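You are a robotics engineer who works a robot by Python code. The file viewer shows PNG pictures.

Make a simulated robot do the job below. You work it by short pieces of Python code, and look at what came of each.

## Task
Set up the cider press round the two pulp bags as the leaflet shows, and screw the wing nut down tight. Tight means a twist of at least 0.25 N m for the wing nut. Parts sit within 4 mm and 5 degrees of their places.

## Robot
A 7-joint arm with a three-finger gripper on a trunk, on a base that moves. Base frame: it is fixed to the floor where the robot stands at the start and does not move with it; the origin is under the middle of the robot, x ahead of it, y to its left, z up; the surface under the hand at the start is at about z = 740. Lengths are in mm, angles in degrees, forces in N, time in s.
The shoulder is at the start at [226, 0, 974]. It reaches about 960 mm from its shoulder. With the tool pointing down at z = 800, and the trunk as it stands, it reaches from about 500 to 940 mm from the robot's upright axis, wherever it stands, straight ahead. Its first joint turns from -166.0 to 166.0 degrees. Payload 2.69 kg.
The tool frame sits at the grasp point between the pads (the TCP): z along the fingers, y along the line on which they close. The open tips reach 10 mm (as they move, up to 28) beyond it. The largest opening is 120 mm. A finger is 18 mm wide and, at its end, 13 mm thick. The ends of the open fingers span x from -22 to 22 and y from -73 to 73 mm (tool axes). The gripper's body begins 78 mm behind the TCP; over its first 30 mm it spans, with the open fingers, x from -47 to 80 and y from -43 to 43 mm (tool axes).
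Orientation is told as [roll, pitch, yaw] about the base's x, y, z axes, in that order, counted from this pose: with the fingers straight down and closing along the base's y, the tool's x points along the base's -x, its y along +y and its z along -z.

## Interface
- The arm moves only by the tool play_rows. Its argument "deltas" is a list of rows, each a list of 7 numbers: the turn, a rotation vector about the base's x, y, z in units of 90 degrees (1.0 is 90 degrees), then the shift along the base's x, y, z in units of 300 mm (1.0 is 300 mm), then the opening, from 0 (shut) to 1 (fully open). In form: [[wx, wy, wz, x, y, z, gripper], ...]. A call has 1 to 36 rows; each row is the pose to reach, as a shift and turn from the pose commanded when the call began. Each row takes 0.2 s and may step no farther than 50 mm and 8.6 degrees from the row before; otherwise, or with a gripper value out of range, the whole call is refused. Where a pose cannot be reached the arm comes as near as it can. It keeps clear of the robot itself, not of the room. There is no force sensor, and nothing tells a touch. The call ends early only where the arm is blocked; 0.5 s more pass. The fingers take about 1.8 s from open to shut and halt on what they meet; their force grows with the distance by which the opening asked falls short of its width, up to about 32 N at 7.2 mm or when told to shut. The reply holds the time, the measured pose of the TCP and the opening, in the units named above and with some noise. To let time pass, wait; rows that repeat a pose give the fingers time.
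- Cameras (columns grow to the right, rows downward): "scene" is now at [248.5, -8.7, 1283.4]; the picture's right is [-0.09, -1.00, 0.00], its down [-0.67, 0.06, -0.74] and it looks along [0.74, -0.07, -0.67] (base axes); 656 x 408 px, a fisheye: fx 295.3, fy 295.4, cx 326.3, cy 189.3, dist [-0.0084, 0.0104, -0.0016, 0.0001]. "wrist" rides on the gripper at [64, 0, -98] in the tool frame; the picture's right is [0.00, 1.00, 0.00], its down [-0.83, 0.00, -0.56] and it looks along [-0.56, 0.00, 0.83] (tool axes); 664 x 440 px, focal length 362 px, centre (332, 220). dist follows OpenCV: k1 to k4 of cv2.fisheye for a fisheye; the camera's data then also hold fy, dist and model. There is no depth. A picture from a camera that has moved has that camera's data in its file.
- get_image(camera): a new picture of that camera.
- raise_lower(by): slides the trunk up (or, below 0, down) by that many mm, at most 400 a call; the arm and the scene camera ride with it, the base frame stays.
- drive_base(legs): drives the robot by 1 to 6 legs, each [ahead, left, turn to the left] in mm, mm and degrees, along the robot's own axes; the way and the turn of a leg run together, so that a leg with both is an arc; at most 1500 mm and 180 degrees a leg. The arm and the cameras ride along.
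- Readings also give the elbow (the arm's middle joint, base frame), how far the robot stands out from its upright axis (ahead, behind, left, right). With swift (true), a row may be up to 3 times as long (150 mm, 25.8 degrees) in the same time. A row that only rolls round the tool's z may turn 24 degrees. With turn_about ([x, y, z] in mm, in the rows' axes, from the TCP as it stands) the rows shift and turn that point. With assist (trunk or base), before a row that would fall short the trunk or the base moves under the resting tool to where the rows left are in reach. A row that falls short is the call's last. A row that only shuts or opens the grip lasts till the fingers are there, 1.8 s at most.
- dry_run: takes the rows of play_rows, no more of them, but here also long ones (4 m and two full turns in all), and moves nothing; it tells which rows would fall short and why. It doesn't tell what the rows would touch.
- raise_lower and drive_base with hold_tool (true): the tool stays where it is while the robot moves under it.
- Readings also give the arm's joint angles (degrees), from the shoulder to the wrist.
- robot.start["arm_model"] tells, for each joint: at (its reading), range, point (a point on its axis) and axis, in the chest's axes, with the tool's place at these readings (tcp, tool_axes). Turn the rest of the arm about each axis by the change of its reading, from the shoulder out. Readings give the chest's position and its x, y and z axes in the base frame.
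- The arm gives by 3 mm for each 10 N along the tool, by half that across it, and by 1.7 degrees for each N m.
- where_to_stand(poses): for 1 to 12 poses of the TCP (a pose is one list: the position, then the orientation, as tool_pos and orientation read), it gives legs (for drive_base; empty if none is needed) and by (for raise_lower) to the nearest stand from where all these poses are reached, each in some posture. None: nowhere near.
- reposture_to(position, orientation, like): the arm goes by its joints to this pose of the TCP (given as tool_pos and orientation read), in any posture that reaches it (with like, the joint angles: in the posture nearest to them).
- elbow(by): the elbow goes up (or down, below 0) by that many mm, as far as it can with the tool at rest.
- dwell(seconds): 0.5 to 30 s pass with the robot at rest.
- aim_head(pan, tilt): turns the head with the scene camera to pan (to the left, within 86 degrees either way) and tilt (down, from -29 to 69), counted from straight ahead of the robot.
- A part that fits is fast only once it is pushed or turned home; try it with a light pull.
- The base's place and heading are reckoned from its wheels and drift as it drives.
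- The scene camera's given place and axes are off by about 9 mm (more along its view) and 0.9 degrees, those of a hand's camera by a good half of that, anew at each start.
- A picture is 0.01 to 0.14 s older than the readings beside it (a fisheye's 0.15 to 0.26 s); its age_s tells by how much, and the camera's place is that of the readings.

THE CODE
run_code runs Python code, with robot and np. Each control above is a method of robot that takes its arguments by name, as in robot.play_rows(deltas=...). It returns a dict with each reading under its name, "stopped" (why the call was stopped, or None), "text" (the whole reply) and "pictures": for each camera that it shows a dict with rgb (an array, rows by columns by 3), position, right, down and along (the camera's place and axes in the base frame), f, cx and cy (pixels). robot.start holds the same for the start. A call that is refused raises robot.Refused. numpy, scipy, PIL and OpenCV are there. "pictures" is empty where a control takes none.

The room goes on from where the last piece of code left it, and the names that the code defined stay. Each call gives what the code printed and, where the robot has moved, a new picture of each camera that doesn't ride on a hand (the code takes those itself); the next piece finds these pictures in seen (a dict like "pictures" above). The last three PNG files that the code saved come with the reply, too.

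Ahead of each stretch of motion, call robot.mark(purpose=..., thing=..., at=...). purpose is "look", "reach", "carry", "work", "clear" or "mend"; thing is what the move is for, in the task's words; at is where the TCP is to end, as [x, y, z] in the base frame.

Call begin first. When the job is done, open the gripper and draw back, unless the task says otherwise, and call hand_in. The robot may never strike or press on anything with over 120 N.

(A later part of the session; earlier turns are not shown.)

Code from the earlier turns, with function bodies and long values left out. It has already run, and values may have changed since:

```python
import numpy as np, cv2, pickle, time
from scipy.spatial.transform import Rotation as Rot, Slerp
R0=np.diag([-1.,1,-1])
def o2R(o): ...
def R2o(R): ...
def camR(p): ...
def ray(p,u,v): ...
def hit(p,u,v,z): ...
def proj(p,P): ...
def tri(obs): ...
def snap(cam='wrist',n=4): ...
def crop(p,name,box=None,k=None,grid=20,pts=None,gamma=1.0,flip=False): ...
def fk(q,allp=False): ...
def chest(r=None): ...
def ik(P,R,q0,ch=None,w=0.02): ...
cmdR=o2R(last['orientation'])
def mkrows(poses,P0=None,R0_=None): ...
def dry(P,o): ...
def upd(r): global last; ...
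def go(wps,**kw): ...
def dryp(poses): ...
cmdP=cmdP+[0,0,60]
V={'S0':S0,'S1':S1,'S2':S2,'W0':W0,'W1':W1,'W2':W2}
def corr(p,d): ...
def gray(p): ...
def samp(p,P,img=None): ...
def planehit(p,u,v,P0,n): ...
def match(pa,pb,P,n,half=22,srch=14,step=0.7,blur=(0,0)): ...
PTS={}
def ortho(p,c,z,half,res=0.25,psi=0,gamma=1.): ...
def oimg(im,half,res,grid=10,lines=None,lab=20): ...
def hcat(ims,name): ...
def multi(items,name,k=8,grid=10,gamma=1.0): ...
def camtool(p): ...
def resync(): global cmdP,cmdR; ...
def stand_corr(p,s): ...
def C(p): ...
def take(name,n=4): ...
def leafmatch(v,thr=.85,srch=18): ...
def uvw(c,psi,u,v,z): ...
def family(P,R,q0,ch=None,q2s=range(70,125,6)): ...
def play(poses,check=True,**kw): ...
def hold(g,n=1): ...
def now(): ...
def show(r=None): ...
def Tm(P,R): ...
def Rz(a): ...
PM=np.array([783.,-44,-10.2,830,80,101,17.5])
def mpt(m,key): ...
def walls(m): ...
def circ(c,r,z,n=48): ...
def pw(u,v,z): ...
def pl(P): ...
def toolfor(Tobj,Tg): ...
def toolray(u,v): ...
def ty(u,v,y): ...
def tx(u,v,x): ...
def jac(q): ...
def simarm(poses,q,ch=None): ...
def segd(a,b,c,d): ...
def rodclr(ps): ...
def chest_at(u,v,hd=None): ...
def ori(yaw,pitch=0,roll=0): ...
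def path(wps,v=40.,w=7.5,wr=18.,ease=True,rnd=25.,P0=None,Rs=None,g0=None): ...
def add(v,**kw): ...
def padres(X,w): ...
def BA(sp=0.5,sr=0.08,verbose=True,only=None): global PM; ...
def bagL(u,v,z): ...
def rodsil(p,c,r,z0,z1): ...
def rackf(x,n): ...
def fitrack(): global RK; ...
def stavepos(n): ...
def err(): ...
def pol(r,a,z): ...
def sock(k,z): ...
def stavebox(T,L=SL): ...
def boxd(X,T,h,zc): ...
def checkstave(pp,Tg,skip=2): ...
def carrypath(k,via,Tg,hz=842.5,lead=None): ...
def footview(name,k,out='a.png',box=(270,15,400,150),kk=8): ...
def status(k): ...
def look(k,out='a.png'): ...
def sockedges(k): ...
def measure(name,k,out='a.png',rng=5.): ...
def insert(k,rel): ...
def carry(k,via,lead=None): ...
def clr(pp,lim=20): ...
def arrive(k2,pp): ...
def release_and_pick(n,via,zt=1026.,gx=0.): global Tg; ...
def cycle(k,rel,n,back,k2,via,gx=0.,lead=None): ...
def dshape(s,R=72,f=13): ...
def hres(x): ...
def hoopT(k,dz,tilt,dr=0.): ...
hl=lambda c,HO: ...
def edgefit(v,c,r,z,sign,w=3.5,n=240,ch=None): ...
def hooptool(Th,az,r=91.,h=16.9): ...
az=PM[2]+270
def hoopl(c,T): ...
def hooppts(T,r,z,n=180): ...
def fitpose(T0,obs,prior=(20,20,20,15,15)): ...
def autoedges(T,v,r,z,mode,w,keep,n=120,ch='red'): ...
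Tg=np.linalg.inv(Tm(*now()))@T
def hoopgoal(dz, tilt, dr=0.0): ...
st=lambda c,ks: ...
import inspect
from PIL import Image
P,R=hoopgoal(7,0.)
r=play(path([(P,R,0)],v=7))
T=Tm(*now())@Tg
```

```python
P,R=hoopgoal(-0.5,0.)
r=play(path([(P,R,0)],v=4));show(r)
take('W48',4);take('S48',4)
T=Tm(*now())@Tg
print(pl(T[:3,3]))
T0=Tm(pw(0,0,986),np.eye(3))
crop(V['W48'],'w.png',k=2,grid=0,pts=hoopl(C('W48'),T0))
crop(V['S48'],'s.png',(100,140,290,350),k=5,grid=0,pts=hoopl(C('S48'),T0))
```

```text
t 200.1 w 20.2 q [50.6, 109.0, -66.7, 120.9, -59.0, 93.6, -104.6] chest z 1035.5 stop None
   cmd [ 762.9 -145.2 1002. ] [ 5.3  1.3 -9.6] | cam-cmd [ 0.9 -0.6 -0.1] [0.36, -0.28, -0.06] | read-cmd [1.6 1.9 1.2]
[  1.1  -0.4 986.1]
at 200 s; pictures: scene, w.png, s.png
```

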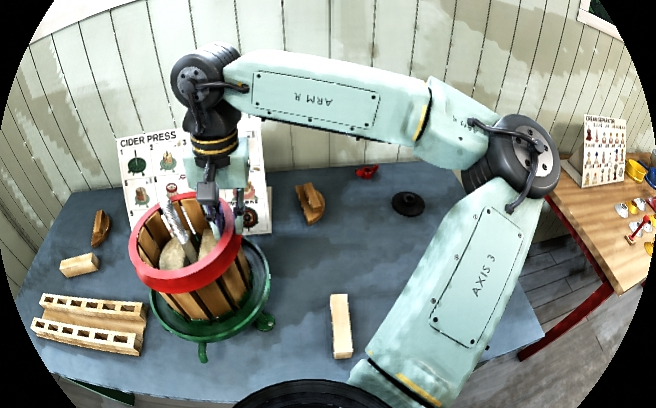

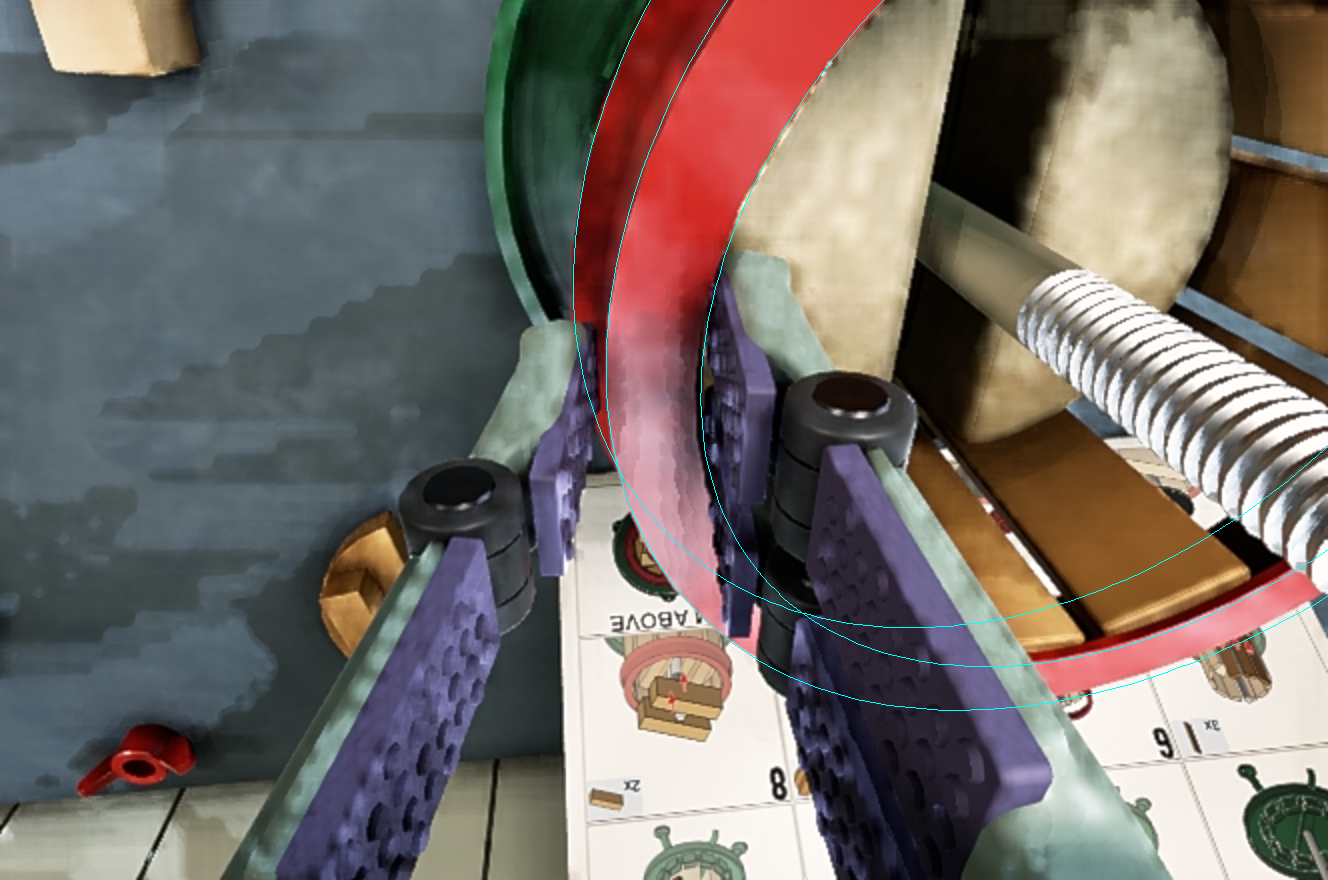

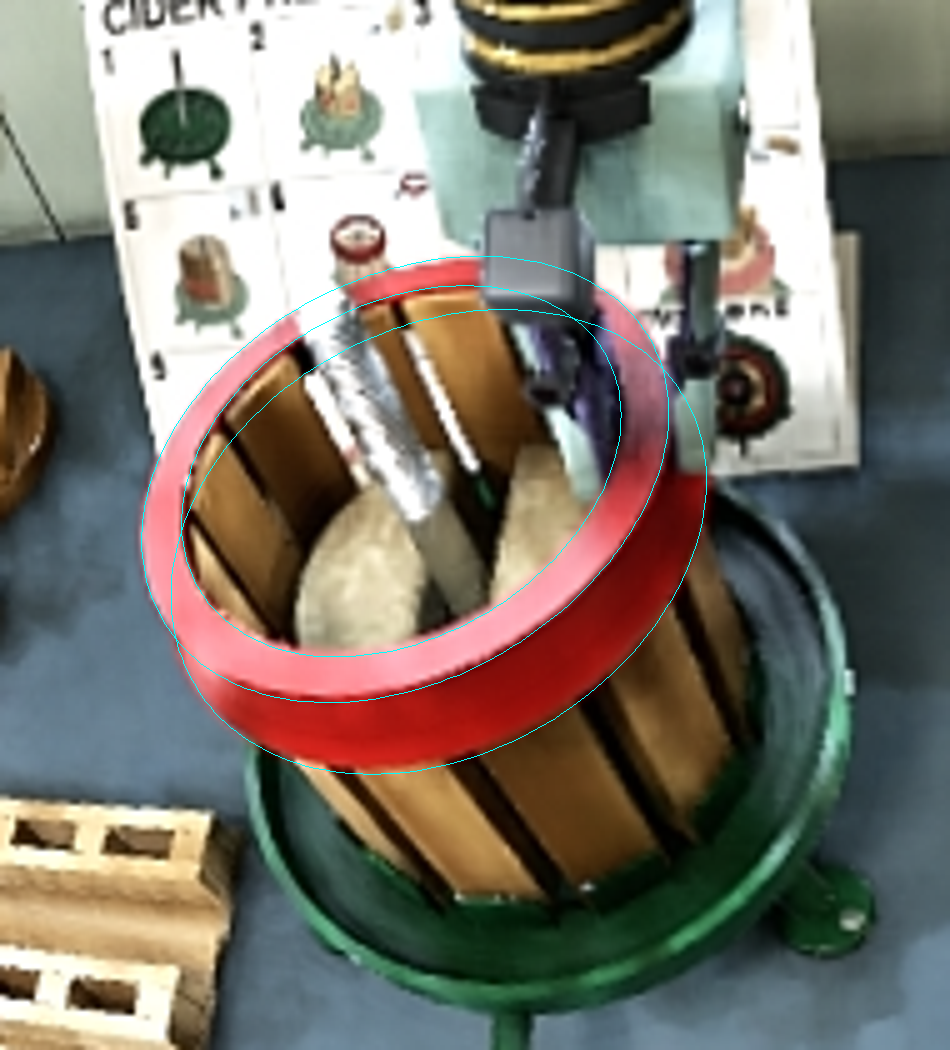

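```python
robot.mark(purpose='work',thing='hoop',at=list(map(float,cmdP+[0,0,-3])))
r=play(path([(cmdP+[0,0,-3],None,0)],v=3));show(r)
take('W49',4);take('S49',4)
T=Tm(*now())@Tg
print(pl(T[:3,3]))
crop(V['W49'],'w.png',k=2,grid=0,pts=hoopl(C('W49'),T0))
crop(V['S49'],'s.png',(100,140,290,350),k=5,grid=0,pts=hoopl(C('S49'),T0))
```

```text
t 200.7 w 20.2 q [50.9, 108.8, -66.7, 121.6, -59.5, 93.1, -104.4] chest z 1035.6 stop None
   cmd [ 762.9 -145.2  999. ] [ 5.3  1.3 -9.6] | cam-cmd [0.8 0.6 2.8] [0.45, -0.78, 0.03] | read-cmd [0.2 1.4 1.4]
[  0.9   0.9 986.2]
at 201 s; pictures: scene, w.png, s.png
```

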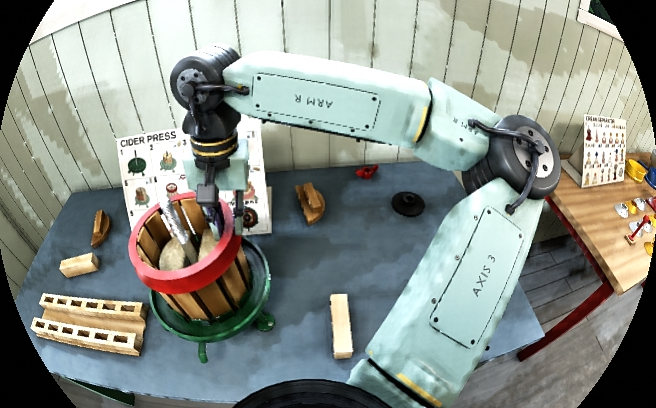

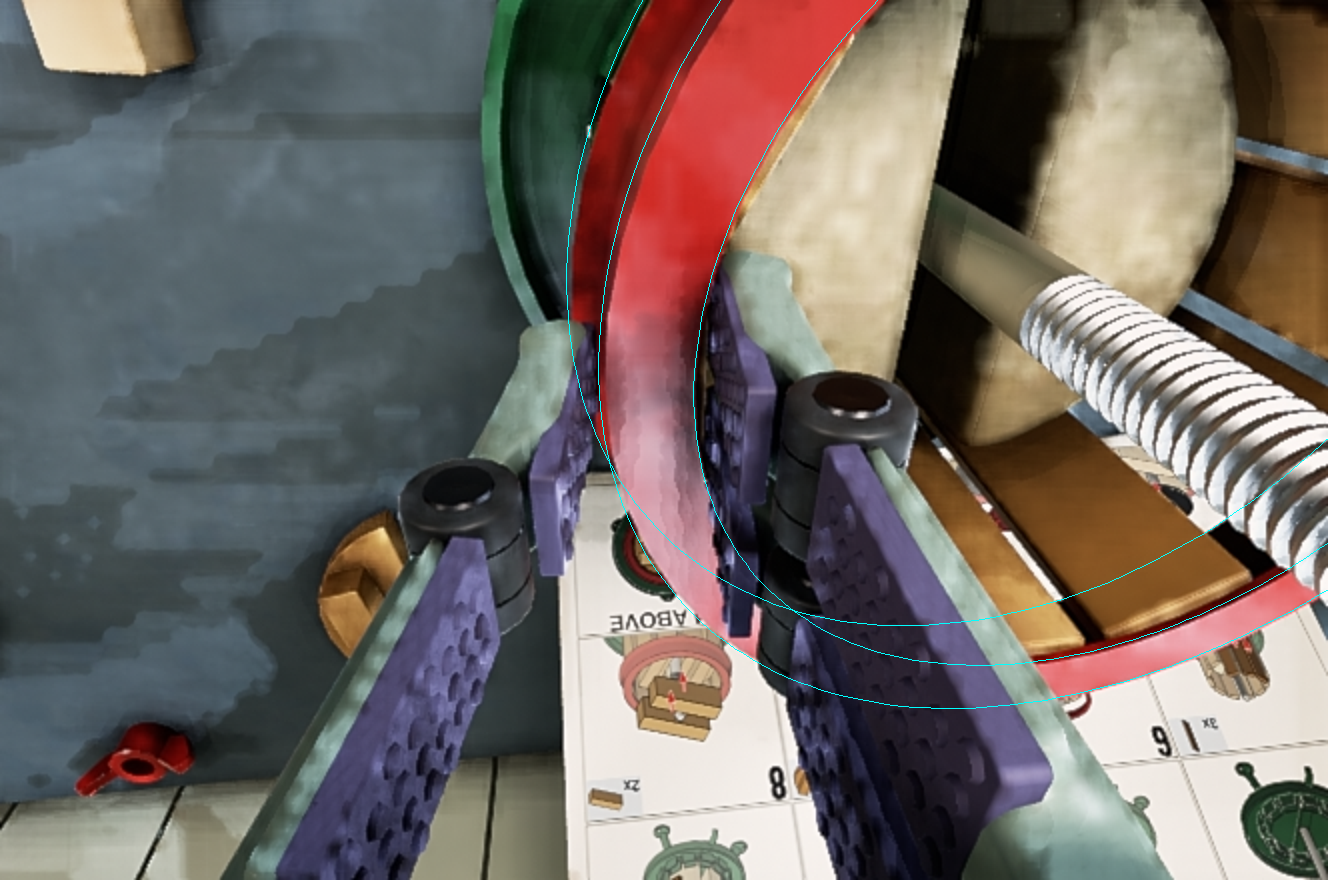

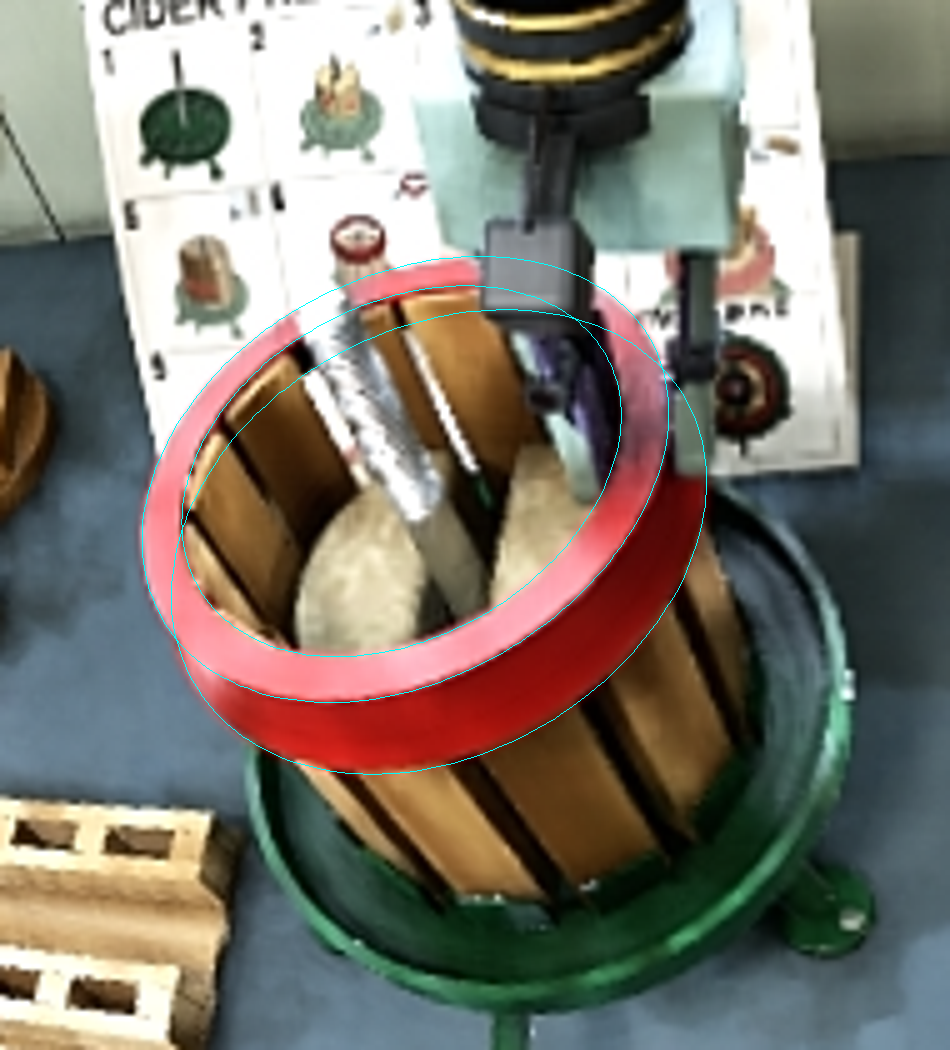

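```python
import datetime;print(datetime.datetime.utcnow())
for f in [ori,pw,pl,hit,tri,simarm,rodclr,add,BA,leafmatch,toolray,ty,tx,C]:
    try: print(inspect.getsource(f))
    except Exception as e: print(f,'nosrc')
print(pl(hit(C('S49'),(271,233),740)),pl(hit(C('S49'),(271,186),740)))
print({k:np.round(pl(v),1) for k,v in PTS.items() if k[0] in 'pqbk' or k in('wash','nut')})
```

```text
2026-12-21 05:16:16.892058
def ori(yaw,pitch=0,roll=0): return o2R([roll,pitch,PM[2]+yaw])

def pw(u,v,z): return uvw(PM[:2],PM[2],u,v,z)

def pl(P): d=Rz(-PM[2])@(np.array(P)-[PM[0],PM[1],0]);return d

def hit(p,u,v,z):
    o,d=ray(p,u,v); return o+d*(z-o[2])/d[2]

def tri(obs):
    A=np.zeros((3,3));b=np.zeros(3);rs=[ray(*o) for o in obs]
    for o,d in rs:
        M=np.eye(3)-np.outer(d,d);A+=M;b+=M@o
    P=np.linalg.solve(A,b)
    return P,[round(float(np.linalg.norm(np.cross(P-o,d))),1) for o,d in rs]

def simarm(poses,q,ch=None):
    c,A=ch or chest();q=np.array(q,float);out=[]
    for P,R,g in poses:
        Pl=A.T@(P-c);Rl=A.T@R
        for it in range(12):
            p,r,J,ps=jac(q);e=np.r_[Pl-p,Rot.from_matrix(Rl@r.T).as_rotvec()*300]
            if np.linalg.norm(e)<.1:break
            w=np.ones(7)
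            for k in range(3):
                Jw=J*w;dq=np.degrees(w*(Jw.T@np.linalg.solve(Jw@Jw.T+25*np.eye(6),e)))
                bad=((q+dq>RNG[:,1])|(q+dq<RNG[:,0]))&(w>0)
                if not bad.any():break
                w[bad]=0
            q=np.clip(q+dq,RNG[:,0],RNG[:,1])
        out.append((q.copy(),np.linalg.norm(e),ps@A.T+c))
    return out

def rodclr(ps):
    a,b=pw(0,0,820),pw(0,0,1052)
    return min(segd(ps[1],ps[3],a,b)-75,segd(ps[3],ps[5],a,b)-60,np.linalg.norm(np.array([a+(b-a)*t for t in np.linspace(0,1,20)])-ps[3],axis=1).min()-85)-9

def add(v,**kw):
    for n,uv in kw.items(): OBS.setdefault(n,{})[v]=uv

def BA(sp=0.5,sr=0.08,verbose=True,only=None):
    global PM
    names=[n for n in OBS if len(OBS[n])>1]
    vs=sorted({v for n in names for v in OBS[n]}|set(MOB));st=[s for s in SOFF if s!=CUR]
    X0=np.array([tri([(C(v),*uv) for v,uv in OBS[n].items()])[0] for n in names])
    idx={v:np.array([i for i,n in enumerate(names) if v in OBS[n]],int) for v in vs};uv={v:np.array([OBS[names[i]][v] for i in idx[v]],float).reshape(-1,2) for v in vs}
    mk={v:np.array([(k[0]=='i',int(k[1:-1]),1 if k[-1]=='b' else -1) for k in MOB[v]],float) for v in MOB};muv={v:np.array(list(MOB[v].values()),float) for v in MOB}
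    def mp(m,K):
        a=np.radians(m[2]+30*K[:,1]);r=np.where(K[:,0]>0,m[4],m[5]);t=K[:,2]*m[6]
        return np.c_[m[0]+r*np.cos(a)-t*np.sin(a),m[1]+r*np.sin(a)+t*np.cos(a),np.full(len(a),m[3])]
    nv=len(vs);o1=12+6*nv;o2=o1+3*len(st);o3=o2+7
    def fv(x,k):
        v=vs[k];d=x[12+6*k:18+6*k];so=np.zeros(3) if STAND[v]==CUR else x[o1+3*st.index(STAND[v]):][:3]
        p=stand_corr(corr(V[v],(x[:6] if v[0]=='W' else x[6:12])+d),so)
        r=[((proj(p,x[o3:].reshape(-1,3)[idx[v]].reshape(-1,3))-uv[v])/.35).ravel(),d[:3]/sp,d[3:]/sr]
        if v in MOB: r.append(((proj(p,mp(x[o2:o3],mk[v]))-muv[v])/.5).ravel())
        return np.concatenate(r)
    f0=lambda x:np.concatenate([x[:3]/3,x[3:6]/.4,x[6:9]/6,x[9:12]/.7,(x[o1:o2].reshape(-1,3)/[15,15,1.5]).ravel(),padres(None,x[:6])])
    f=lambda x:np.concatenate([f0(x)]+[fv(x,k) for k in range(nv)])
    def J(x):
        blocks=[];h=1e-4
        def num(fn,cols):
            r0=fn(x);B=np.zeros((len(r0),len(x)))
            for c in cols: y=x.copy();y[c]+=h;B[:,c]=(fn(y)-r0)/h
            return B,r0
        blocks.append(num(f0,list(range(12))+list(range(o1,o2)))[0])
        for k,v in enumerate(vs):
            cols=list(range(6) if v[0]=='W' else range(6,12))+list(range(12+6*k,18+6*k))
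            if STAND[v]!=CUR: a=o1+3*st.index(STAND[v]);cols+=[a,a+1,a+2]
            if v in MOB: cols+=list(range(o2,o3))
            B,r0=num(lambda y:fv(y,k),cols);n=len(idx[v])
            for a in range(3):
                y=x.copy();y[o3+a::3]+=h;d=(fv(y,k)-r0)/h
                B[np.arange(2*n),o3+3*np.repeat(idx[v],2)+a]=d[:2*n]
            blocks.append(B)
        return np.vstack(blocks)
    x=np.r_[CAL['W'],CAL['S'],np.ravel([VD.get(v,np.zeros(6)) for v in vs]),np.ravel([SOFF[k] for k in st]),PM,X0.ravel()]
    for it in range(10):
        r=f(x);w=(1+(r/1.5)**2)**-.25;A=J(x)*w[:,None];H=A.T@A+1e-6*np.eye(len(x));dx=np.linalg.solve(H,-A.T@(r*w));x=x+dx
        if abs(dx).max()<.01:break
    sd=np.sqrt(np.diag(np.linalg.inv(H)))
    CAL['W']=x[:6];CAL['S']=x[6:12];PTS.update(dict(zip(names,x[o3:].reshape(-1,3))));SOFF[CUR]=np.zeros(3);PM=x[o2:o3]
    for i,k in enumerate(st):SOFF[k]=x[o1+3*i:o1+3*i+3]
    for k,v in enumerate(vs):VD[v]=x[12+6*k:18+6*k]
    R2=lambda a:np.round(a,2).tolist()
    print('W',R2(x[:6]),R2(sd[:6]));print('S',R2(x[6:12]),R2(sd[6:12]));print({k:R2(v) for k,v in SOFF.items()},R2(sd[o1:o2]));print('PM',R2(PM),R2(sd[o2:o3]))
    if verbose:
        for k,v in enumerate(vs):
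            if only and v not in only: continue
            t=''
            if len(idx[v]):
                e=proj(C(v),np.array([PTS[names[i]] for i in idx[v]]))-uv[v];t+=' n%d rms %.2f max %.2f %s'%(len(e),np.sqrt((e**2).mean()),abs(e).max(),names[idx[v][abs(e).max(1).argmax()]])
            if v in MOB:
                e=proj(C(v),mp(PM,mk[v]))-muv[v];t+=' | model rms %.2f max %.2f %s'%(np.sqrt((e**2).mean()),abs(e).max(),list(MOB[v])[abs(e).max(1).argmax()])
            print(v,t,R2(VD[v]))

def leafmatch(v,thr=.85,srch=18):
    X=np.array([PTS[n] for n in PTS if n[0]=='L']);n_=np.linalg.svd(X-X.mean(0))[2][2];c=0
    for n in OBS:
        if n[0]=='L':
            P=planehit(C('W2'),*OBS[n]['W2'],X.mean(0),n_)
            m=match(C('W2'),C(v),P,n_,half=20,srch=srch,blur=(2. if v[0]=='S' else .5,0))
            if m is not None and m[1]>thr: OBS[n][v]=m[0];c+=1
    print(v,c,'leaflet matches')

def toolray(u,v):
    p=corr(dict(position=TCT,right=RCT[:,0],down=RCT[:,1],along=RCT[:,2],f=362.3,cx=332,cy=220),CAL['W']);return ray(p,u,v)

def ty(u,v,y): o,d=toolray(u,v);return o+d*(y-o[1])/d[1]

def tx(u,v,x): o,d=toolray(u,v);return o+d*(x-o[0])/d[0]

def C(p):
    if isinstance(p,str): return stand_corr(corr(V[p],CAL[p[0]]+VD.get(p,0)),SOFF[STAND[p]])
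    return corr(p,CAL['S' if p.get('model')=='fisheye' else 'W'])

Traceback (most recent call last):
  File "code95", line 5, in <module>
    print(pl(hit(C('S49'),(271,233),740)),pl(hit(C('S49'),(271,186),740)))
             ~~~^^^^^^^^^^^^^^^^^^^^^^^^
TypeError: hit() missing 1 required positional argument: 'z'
at 201 s; pictures: none, as the robot has not moved
```

```python
print(pl(hit(C('S49'),271,233,740)),pl(hit(C('S49'),271,186,740)))
print({k:np.round(pl(v),1).tolist() for k,v in PTS.items() if k[0] in 'pqbk' or k in('wash','nut')})
pc=np.mean([PTS[k] for k in('pNL','pNR','pFL','pFR')],0);print(pl(pc))
up=-cmdR[:,2]
w1=[(cmdP+[0,0,2.5],None,40/120,2),(cmdP+up*55,None,42/120,20),(pw(150,-215,1040),ori(6),50/120),(pw(265,-250,900),ori(10.4),50/120)]
pp=path(w1,v=40)
clr(pp);print(dryp(pp))
pp2=path(w1+[(pw(286.6,-246,799),ori(10.4),50/120)],v=40);clr(pp2);print(dryp(pp2))
```

```text
[ 192.2 -128.1  740. ] [ 386.1 -125.   740. ]
{'bNR': [-162.9, -283.7, 785.5], 'bNL': [-160.8, -250.0, 784.7], 'bFR': [-33.2, -292.8, 784.7], 'bFL': [-31.3, -258.3, 785.5], 'bBR': [-162.2, -283.4, 742.2], 'bBL': [-161.7, -250.2, 745.3], 'pNR': [239.2, -268.1, 780.8], 'pNL': [234.1, -244.5, 781.2], 'pFR': [340.3, -249.7, 781.6], 'pFL': [335.8, -225.7, 781.4], 'pFT': [356.1, -201.4, 759.5], 'pNT': [203.8, -228.4, 760.5], 'wash': [249.8, -526.9, 767.9], 'kRF': [114.6, 402.9, 784.5], 'qNL': [192.5, 442.0, 781.8], 'qNR': [200.2, 420.1, 780.0], 'qFL': [289.6, 477.6, 781.4], 'qFR': [297.4, 454.2, 781.4], 'qNT': [162.0, 453.3, 758.9], 'qFT': [307.0, 505.1, 759.2], 'kLN': [48.5, 520.0, 785.8], 'kLF': [82.3, 527.7, 786.8], 'kRN': [82.0, 394.0, 787.6]}
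[ 287.3 -247.   781.2]
rows 15 end q [  39.4   97.3  -84.4   72.9  -84.6   97.5 -157.9] err 0.0 rod clr 147 elbow [-115.2 -449.7 1165.2]
every row is in reach
rows 18 end q [  36.5   89.8  -90.    68.7  -90.1   90.  -159.9] err 0.1 rod clr 147 elbow [-115.2 -449.7 1165.2]
every row is in reach
at 201 s; pictures: scene
```

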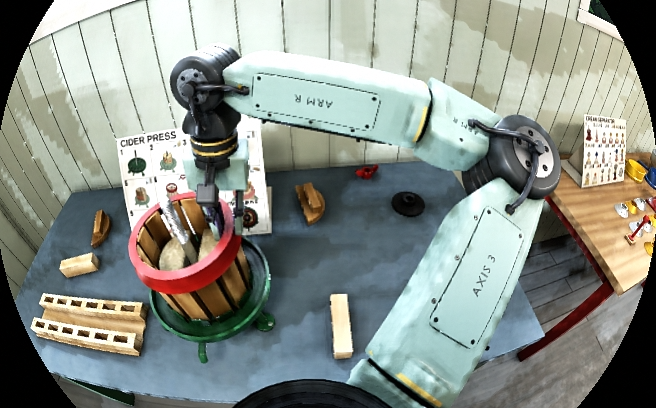

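```python
robot.mark(purpose='clear',thing='hoop',at=list(map(float,cmdP+up*55)))
pp=[(cmdP.copy(),cmdR.copy(),40/120)]+path([(cmdP+up*55,None,42/120)],v=22,g0=40/120)
r=play(pp)
take('W50',2)
robot.mark(purpose='reach',thing='right half plate',at=list(map(float,pw(287.3,-247,799))))
pp=path([(pw(150,-215,1035),ori(6),55/120),(pw(280,-248,900),ori(10.4),60/120),(pw(287,-247,850),ori(10.4),60/120,25)],v=42,rnd=40)
clr(pp);r=play(pp);show(r)
take('W51',4);take('S51',4)
crop(V['W51'],'w.png',k=2,grid=20,pts=[proj(C('W51'),np.array([PTS[k] for k in('pNL','pNR','pFR','pFL','pNL')]))])
crop(V['S51'],'s.png',(100,140,290,350),k=5,grid=0,pts=hoopl(C('S51'),T0))
crop(V['W50'],'w0.png',k=2,grid=0,pts=hoopl(C('W50'),T0))
```

```text
rows 13 end q [  36.3   93.5  -87.1   67.9  -87.9   94.  -160.3] err 0.0 rod clr 200 elbow [-119.9 -445.9 1179.7]
t 206.0 w 60.1 q [36.1, 93.7, -87.3, 67.6, -87.4, 93.8, -160.2] chest z 1033.3 stop None
   cmd [1019.9 -344.   850. ] [0.  0.  0.7] | cam-cmd [-1.3  0.4  0.6] [0.15, 0.1, 0.06] | read-cmd [-0.3  0.7 -1. ]
at 206 s; pictures: scene, w.png, s.png, w0.png
```

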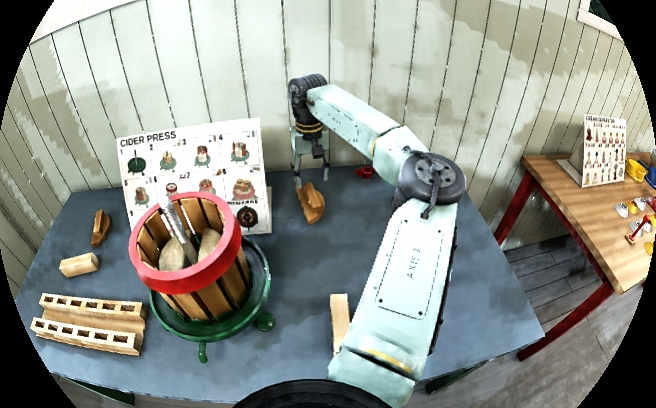

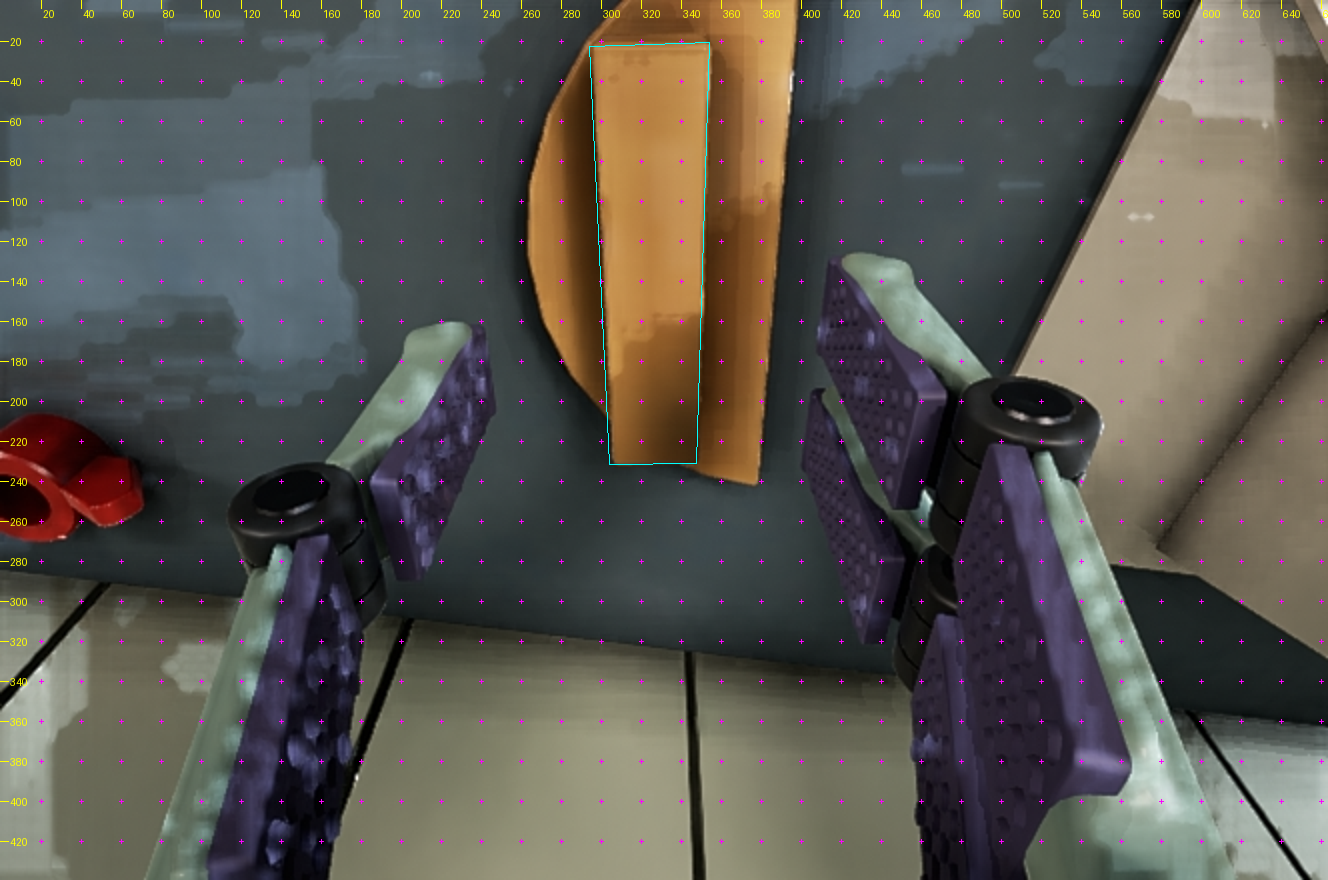

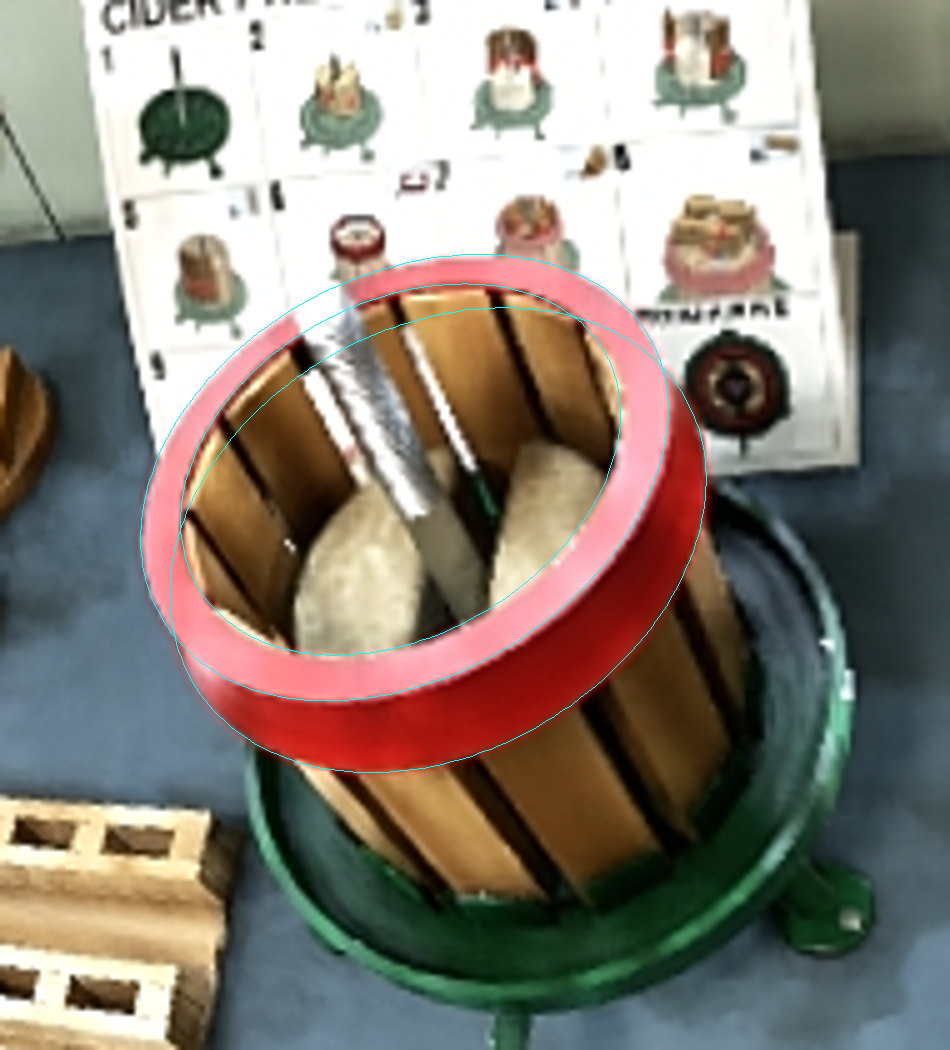

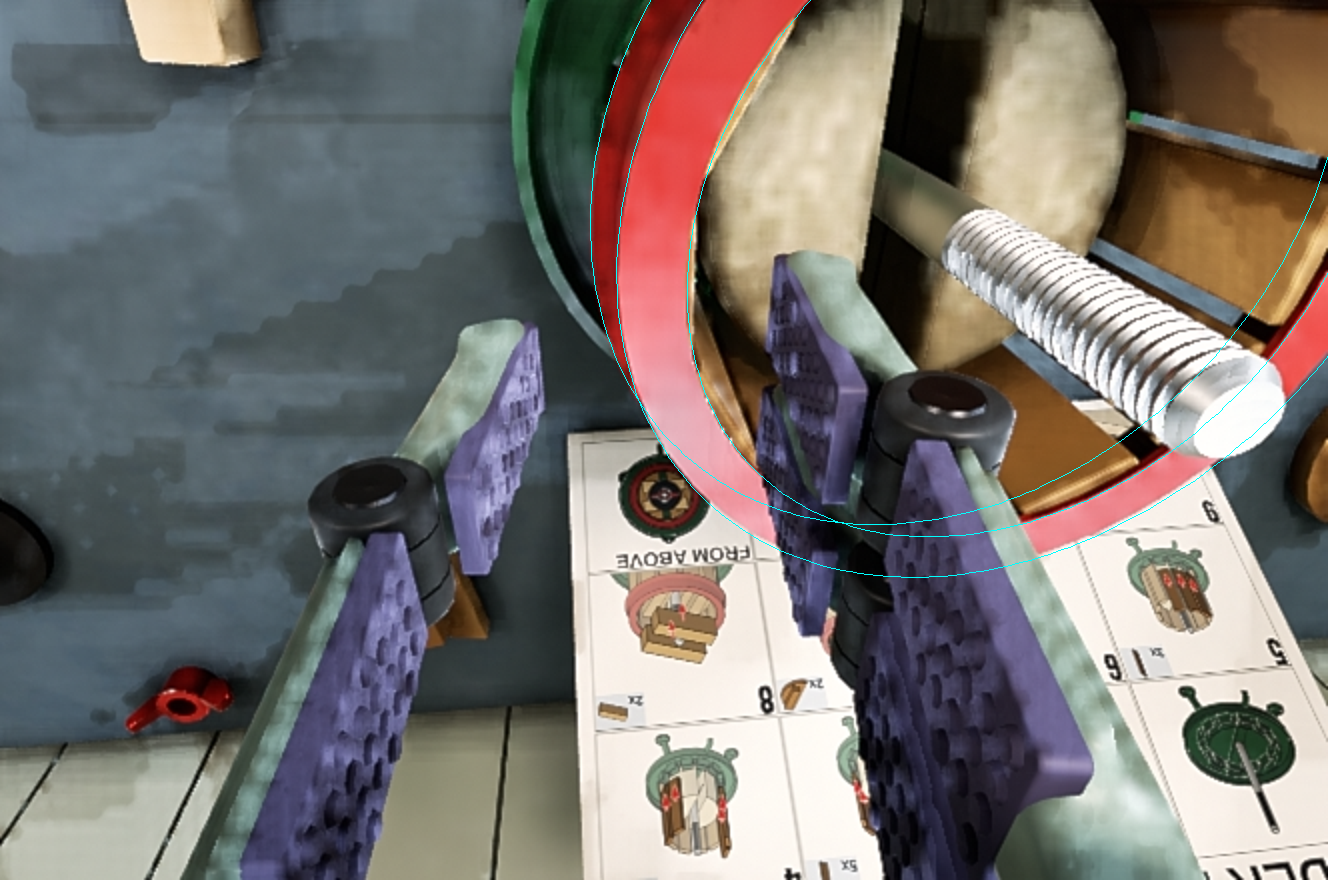

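```python
def rodm(c,z,r): return proj(c,circ(pw(0,0,0)[:2],r,z,90))
items=[]
for v,box in(('W50',(550,150,664,250)),('W46',(570,180,664,280))):
    items.append((V[v],box,[rodm(C(v),1060,7.5),rodm(C(v),1057,9),rodm(C(v),1050,10)],7))
multi(items,'a.png',gamma=2.5)
c=C('W51');pcn=pw(287.3,-247,0)
im1=oimg(ortho(c,pcn,781.5,(85,50),.16,PM[2]+10.4,.8),(85,50),.16)
im2=oimg(ortho(c,pcn,760,(85,50),.16,PM[2]+10.4,.8),(85,50),.16)
hcat([im1,im2],'b.png')
```

```text
at 206 s; pictures: a.png, b.png
```

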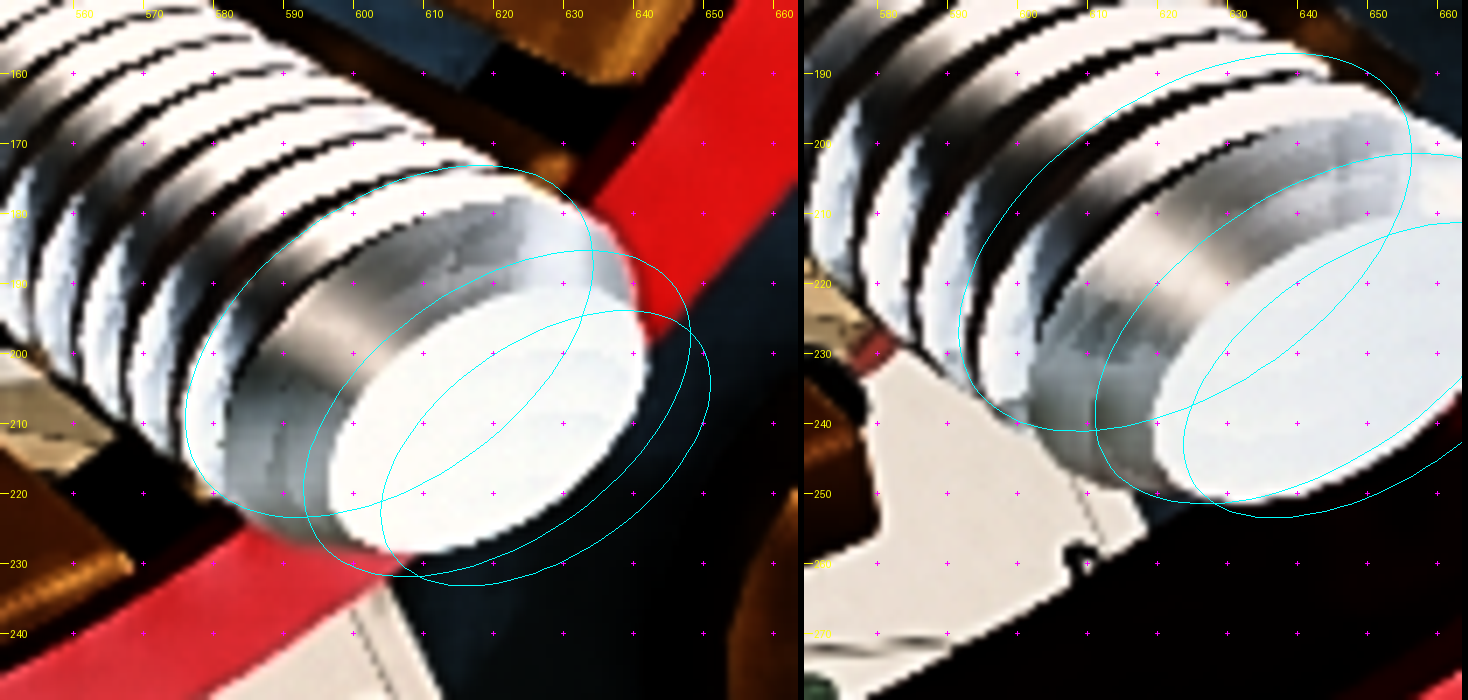

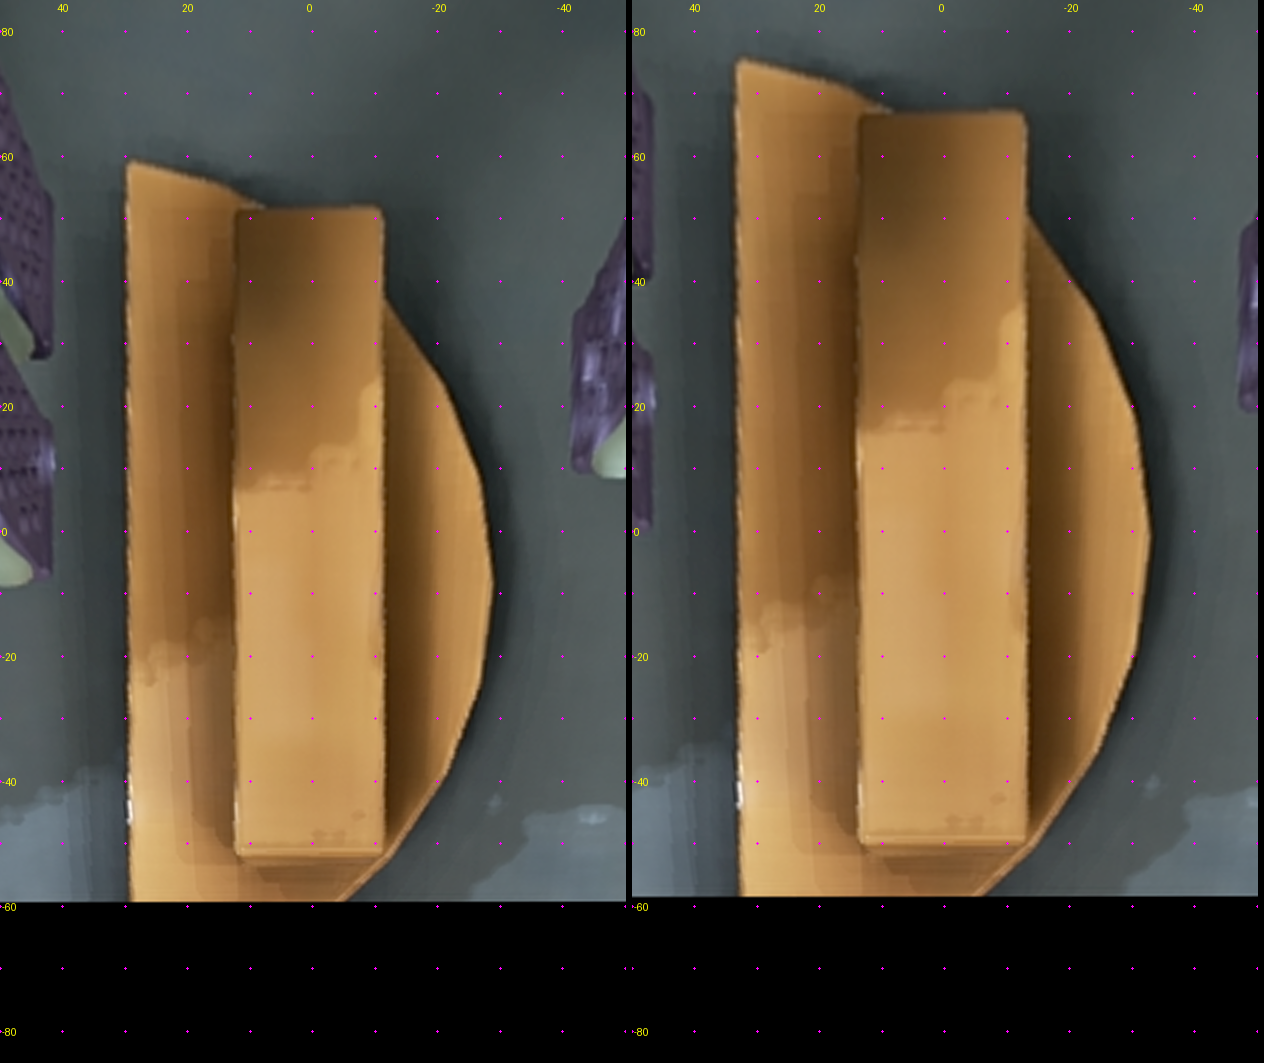

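```python
Pc,Rc=camtool(V['W51'])
tgt=pw(287.3,-247,800)+Rz(PM[2]+10.4)@[0,0.4,0]
goal=cmdP+(tgt-Pc);print(goal,Pc-cmdP)
robot.mark(purpose='reach',thing='right half plate',at=list(map(float,goal)))
pp=path([(goal,ori(10.4),40/120)],v=16)
r=play(pp+[(goal,ori(10.4),0)]);show(r)
take('W52',4)
# plate frame: origin bottom centre, x along batten, y towards the flat edge
Tpl0=Tm(pw(287.3,-247,740.5)+Rz(PM[2]+10.4)@[0,0.4,0],Rz(PM[2]+10.4))
def platel(c,T):
    a=np.linspace(-1,1,11)*np.arccos(12.3/77.8);arc=np.c_[77.8*np.sin(a),45.1-77.8*np.cos(a)];arc=np.r_[arc,arc[:1]]
    b=np.array([[-51.5,-12],[51.5,-12],[51.5,12],[-51.5,12],[-51.5,-12]])
    def den(q): return np.concatenate([np.linspace(q[i],q[i+1],6) for i in range(len(q)-1)])
    return [proj(c,(T@np.c_[den(q),np.full(len(den(q)),z),np.ones(len(den(q)))].T).T[:,:3]) for q,z in((arc,19.5),(b,41))]
crop(V['W52'],'w.png',k=2,grid=0,pts=platel(C('W52'),Tpl0))
```

```text
[1021.4 -344.1  799.4] [-1.3  0.4  0.6]
t 208.2 w 23.8 q [35.9, 90.1, -90.0, 67.4, -89.8, 90.0, -160.3] chest z 1033.3 stop None
   cmd [1021.4 -344.1  799.4] [0.  0.  0.7] | cam-cmd [-0.2 -0.2 -0. ] [0.13, 0.02, -0.01] | read-cmd [1.3 0.7 0.2]
at 208 s; pictures: scene, w.png
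```

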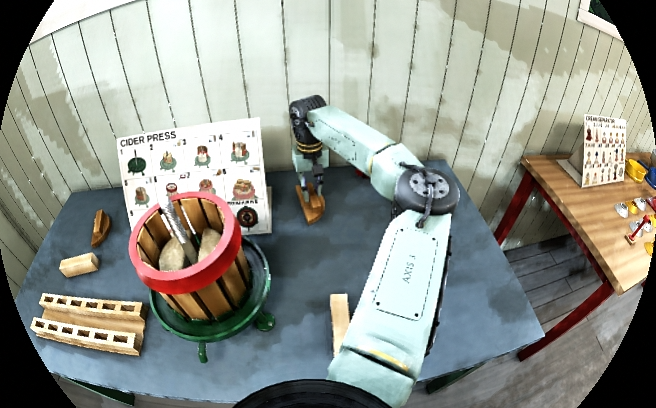

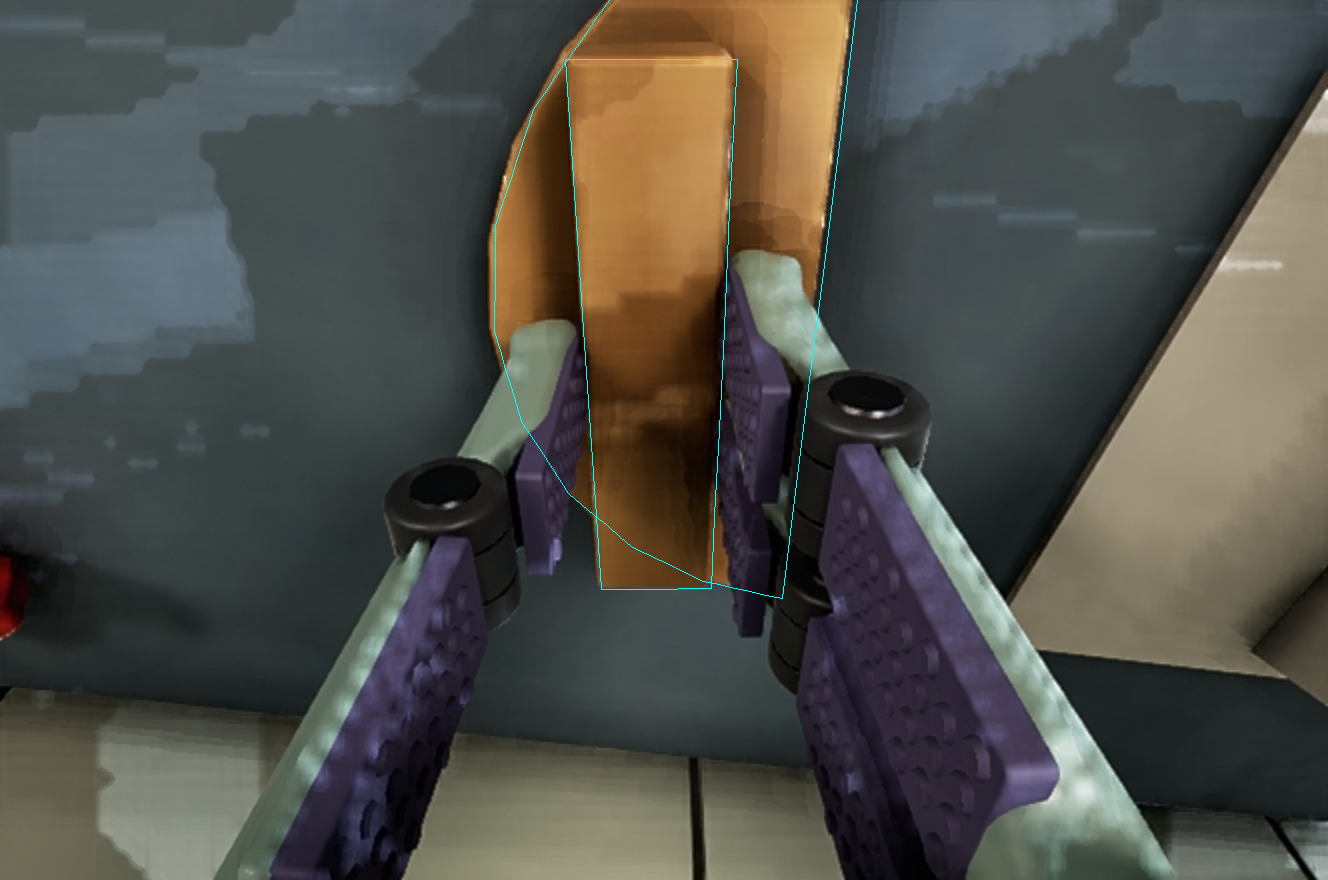

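```python
Tgp=np.linalg.inv(Tm(*camtool(V['W52'])))@Tpl0;print(np.round(Tgp,3))
Tgp=Tm(np.array([Tgp[0,3],0,59.3]),R0.T);print(np.round(Tgp,3))
def plateT(side,z,tilt,dv=0.,du=0.,dyaw=0.):
    # side -1 right, +1 left; z = height of the outer bottom edge
    R=Rz(PM[2]+(0 if side<0 else 180)+dyaw)@Rot.from_euler('x',tilt,degrees=True).as_matrix()
    return Tm(pw(du,side*(77.7+dv),z)-R@[0,-32.7,0],R)
Pa,Ra=toolfor(plateT(-1,998,3.5,2.),Tgp);print(Pa,R2o(Ra),pl(Pa))
Pf,Rf=toolfor(plateT(-1,918,3.5),Tgp);print(pl(Pf))
robot.mark(purpose='carry',thing='right half plate',at=list(map(float,Pf)))
pp=path([(cmdP+[0,0,40],None,0,22),(pw(255,-245,920),None,0),(pw(140,-210,1045),ori(4),0),(pw(15,-120,1072),Ra,0,32),(Pa,Ra,0,18)],v=40,rnd=35)
clr(pp);r=play(pp);show(r)
take('W53',4);take('S53',4)
T=Tm(*camtool(V['W53']))@Tgp;print(pl(T[:3,3]))
c=C('W53')
crop(V['W53'],'w.png',k=2,grid=0,pts=platel(c,T)+hoopl(c,T0)[:2]+list(rodsil(c,pw(0,0,0)[:2],10,920,1052)))
crop(V['S53'],'s.png',(100,120,290,330),k=5,grid=0,pts=platel(C('S53'),T))
```

```text
[[-1.   0.   0.   1.1]
 [ 0.   1.   0.   0.4]
 [-0.   0.  -1.  58.9]
 [ 0.   0.   0.   1. ]]
[[-1.   0.   0.   1.1]
 [ 0.   1.   0.   0. ]
 [ 0.   0.  -1.  59.3]
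 [ 0.   0.   0.   1. ]]
[ 770.9 -102.5 1059.2] [ 3.5  0.  -9.7] [   1.1  -50.7 1059.2]
[  1.1 -48.7 979.2]
rows 19 end q [  42.7  116.3  -64.1  112.9  -54.5   97.4 -101.8] err 0.0 rod clr 182 elbow [ -99.6 -401.3 1206.6]
t 212.3 w 23.8 q [40.8, 113.9, -63.1, 112.5, -56.0, 99.9, -99.8] chest z 1032.8 stop None
   cmd [ 770.9 -102.5 1059.2] [ 3.5  0.  -9.7] | cam-cmd [0.3 0.3 0.2] [-0.15, 0.29, 0.02] | read-cmd [ 0.6  1.9 -0.1]
[  -0.1  -47.  1000.2]
at 212 s; pictures: scene, w.png, s.png
```

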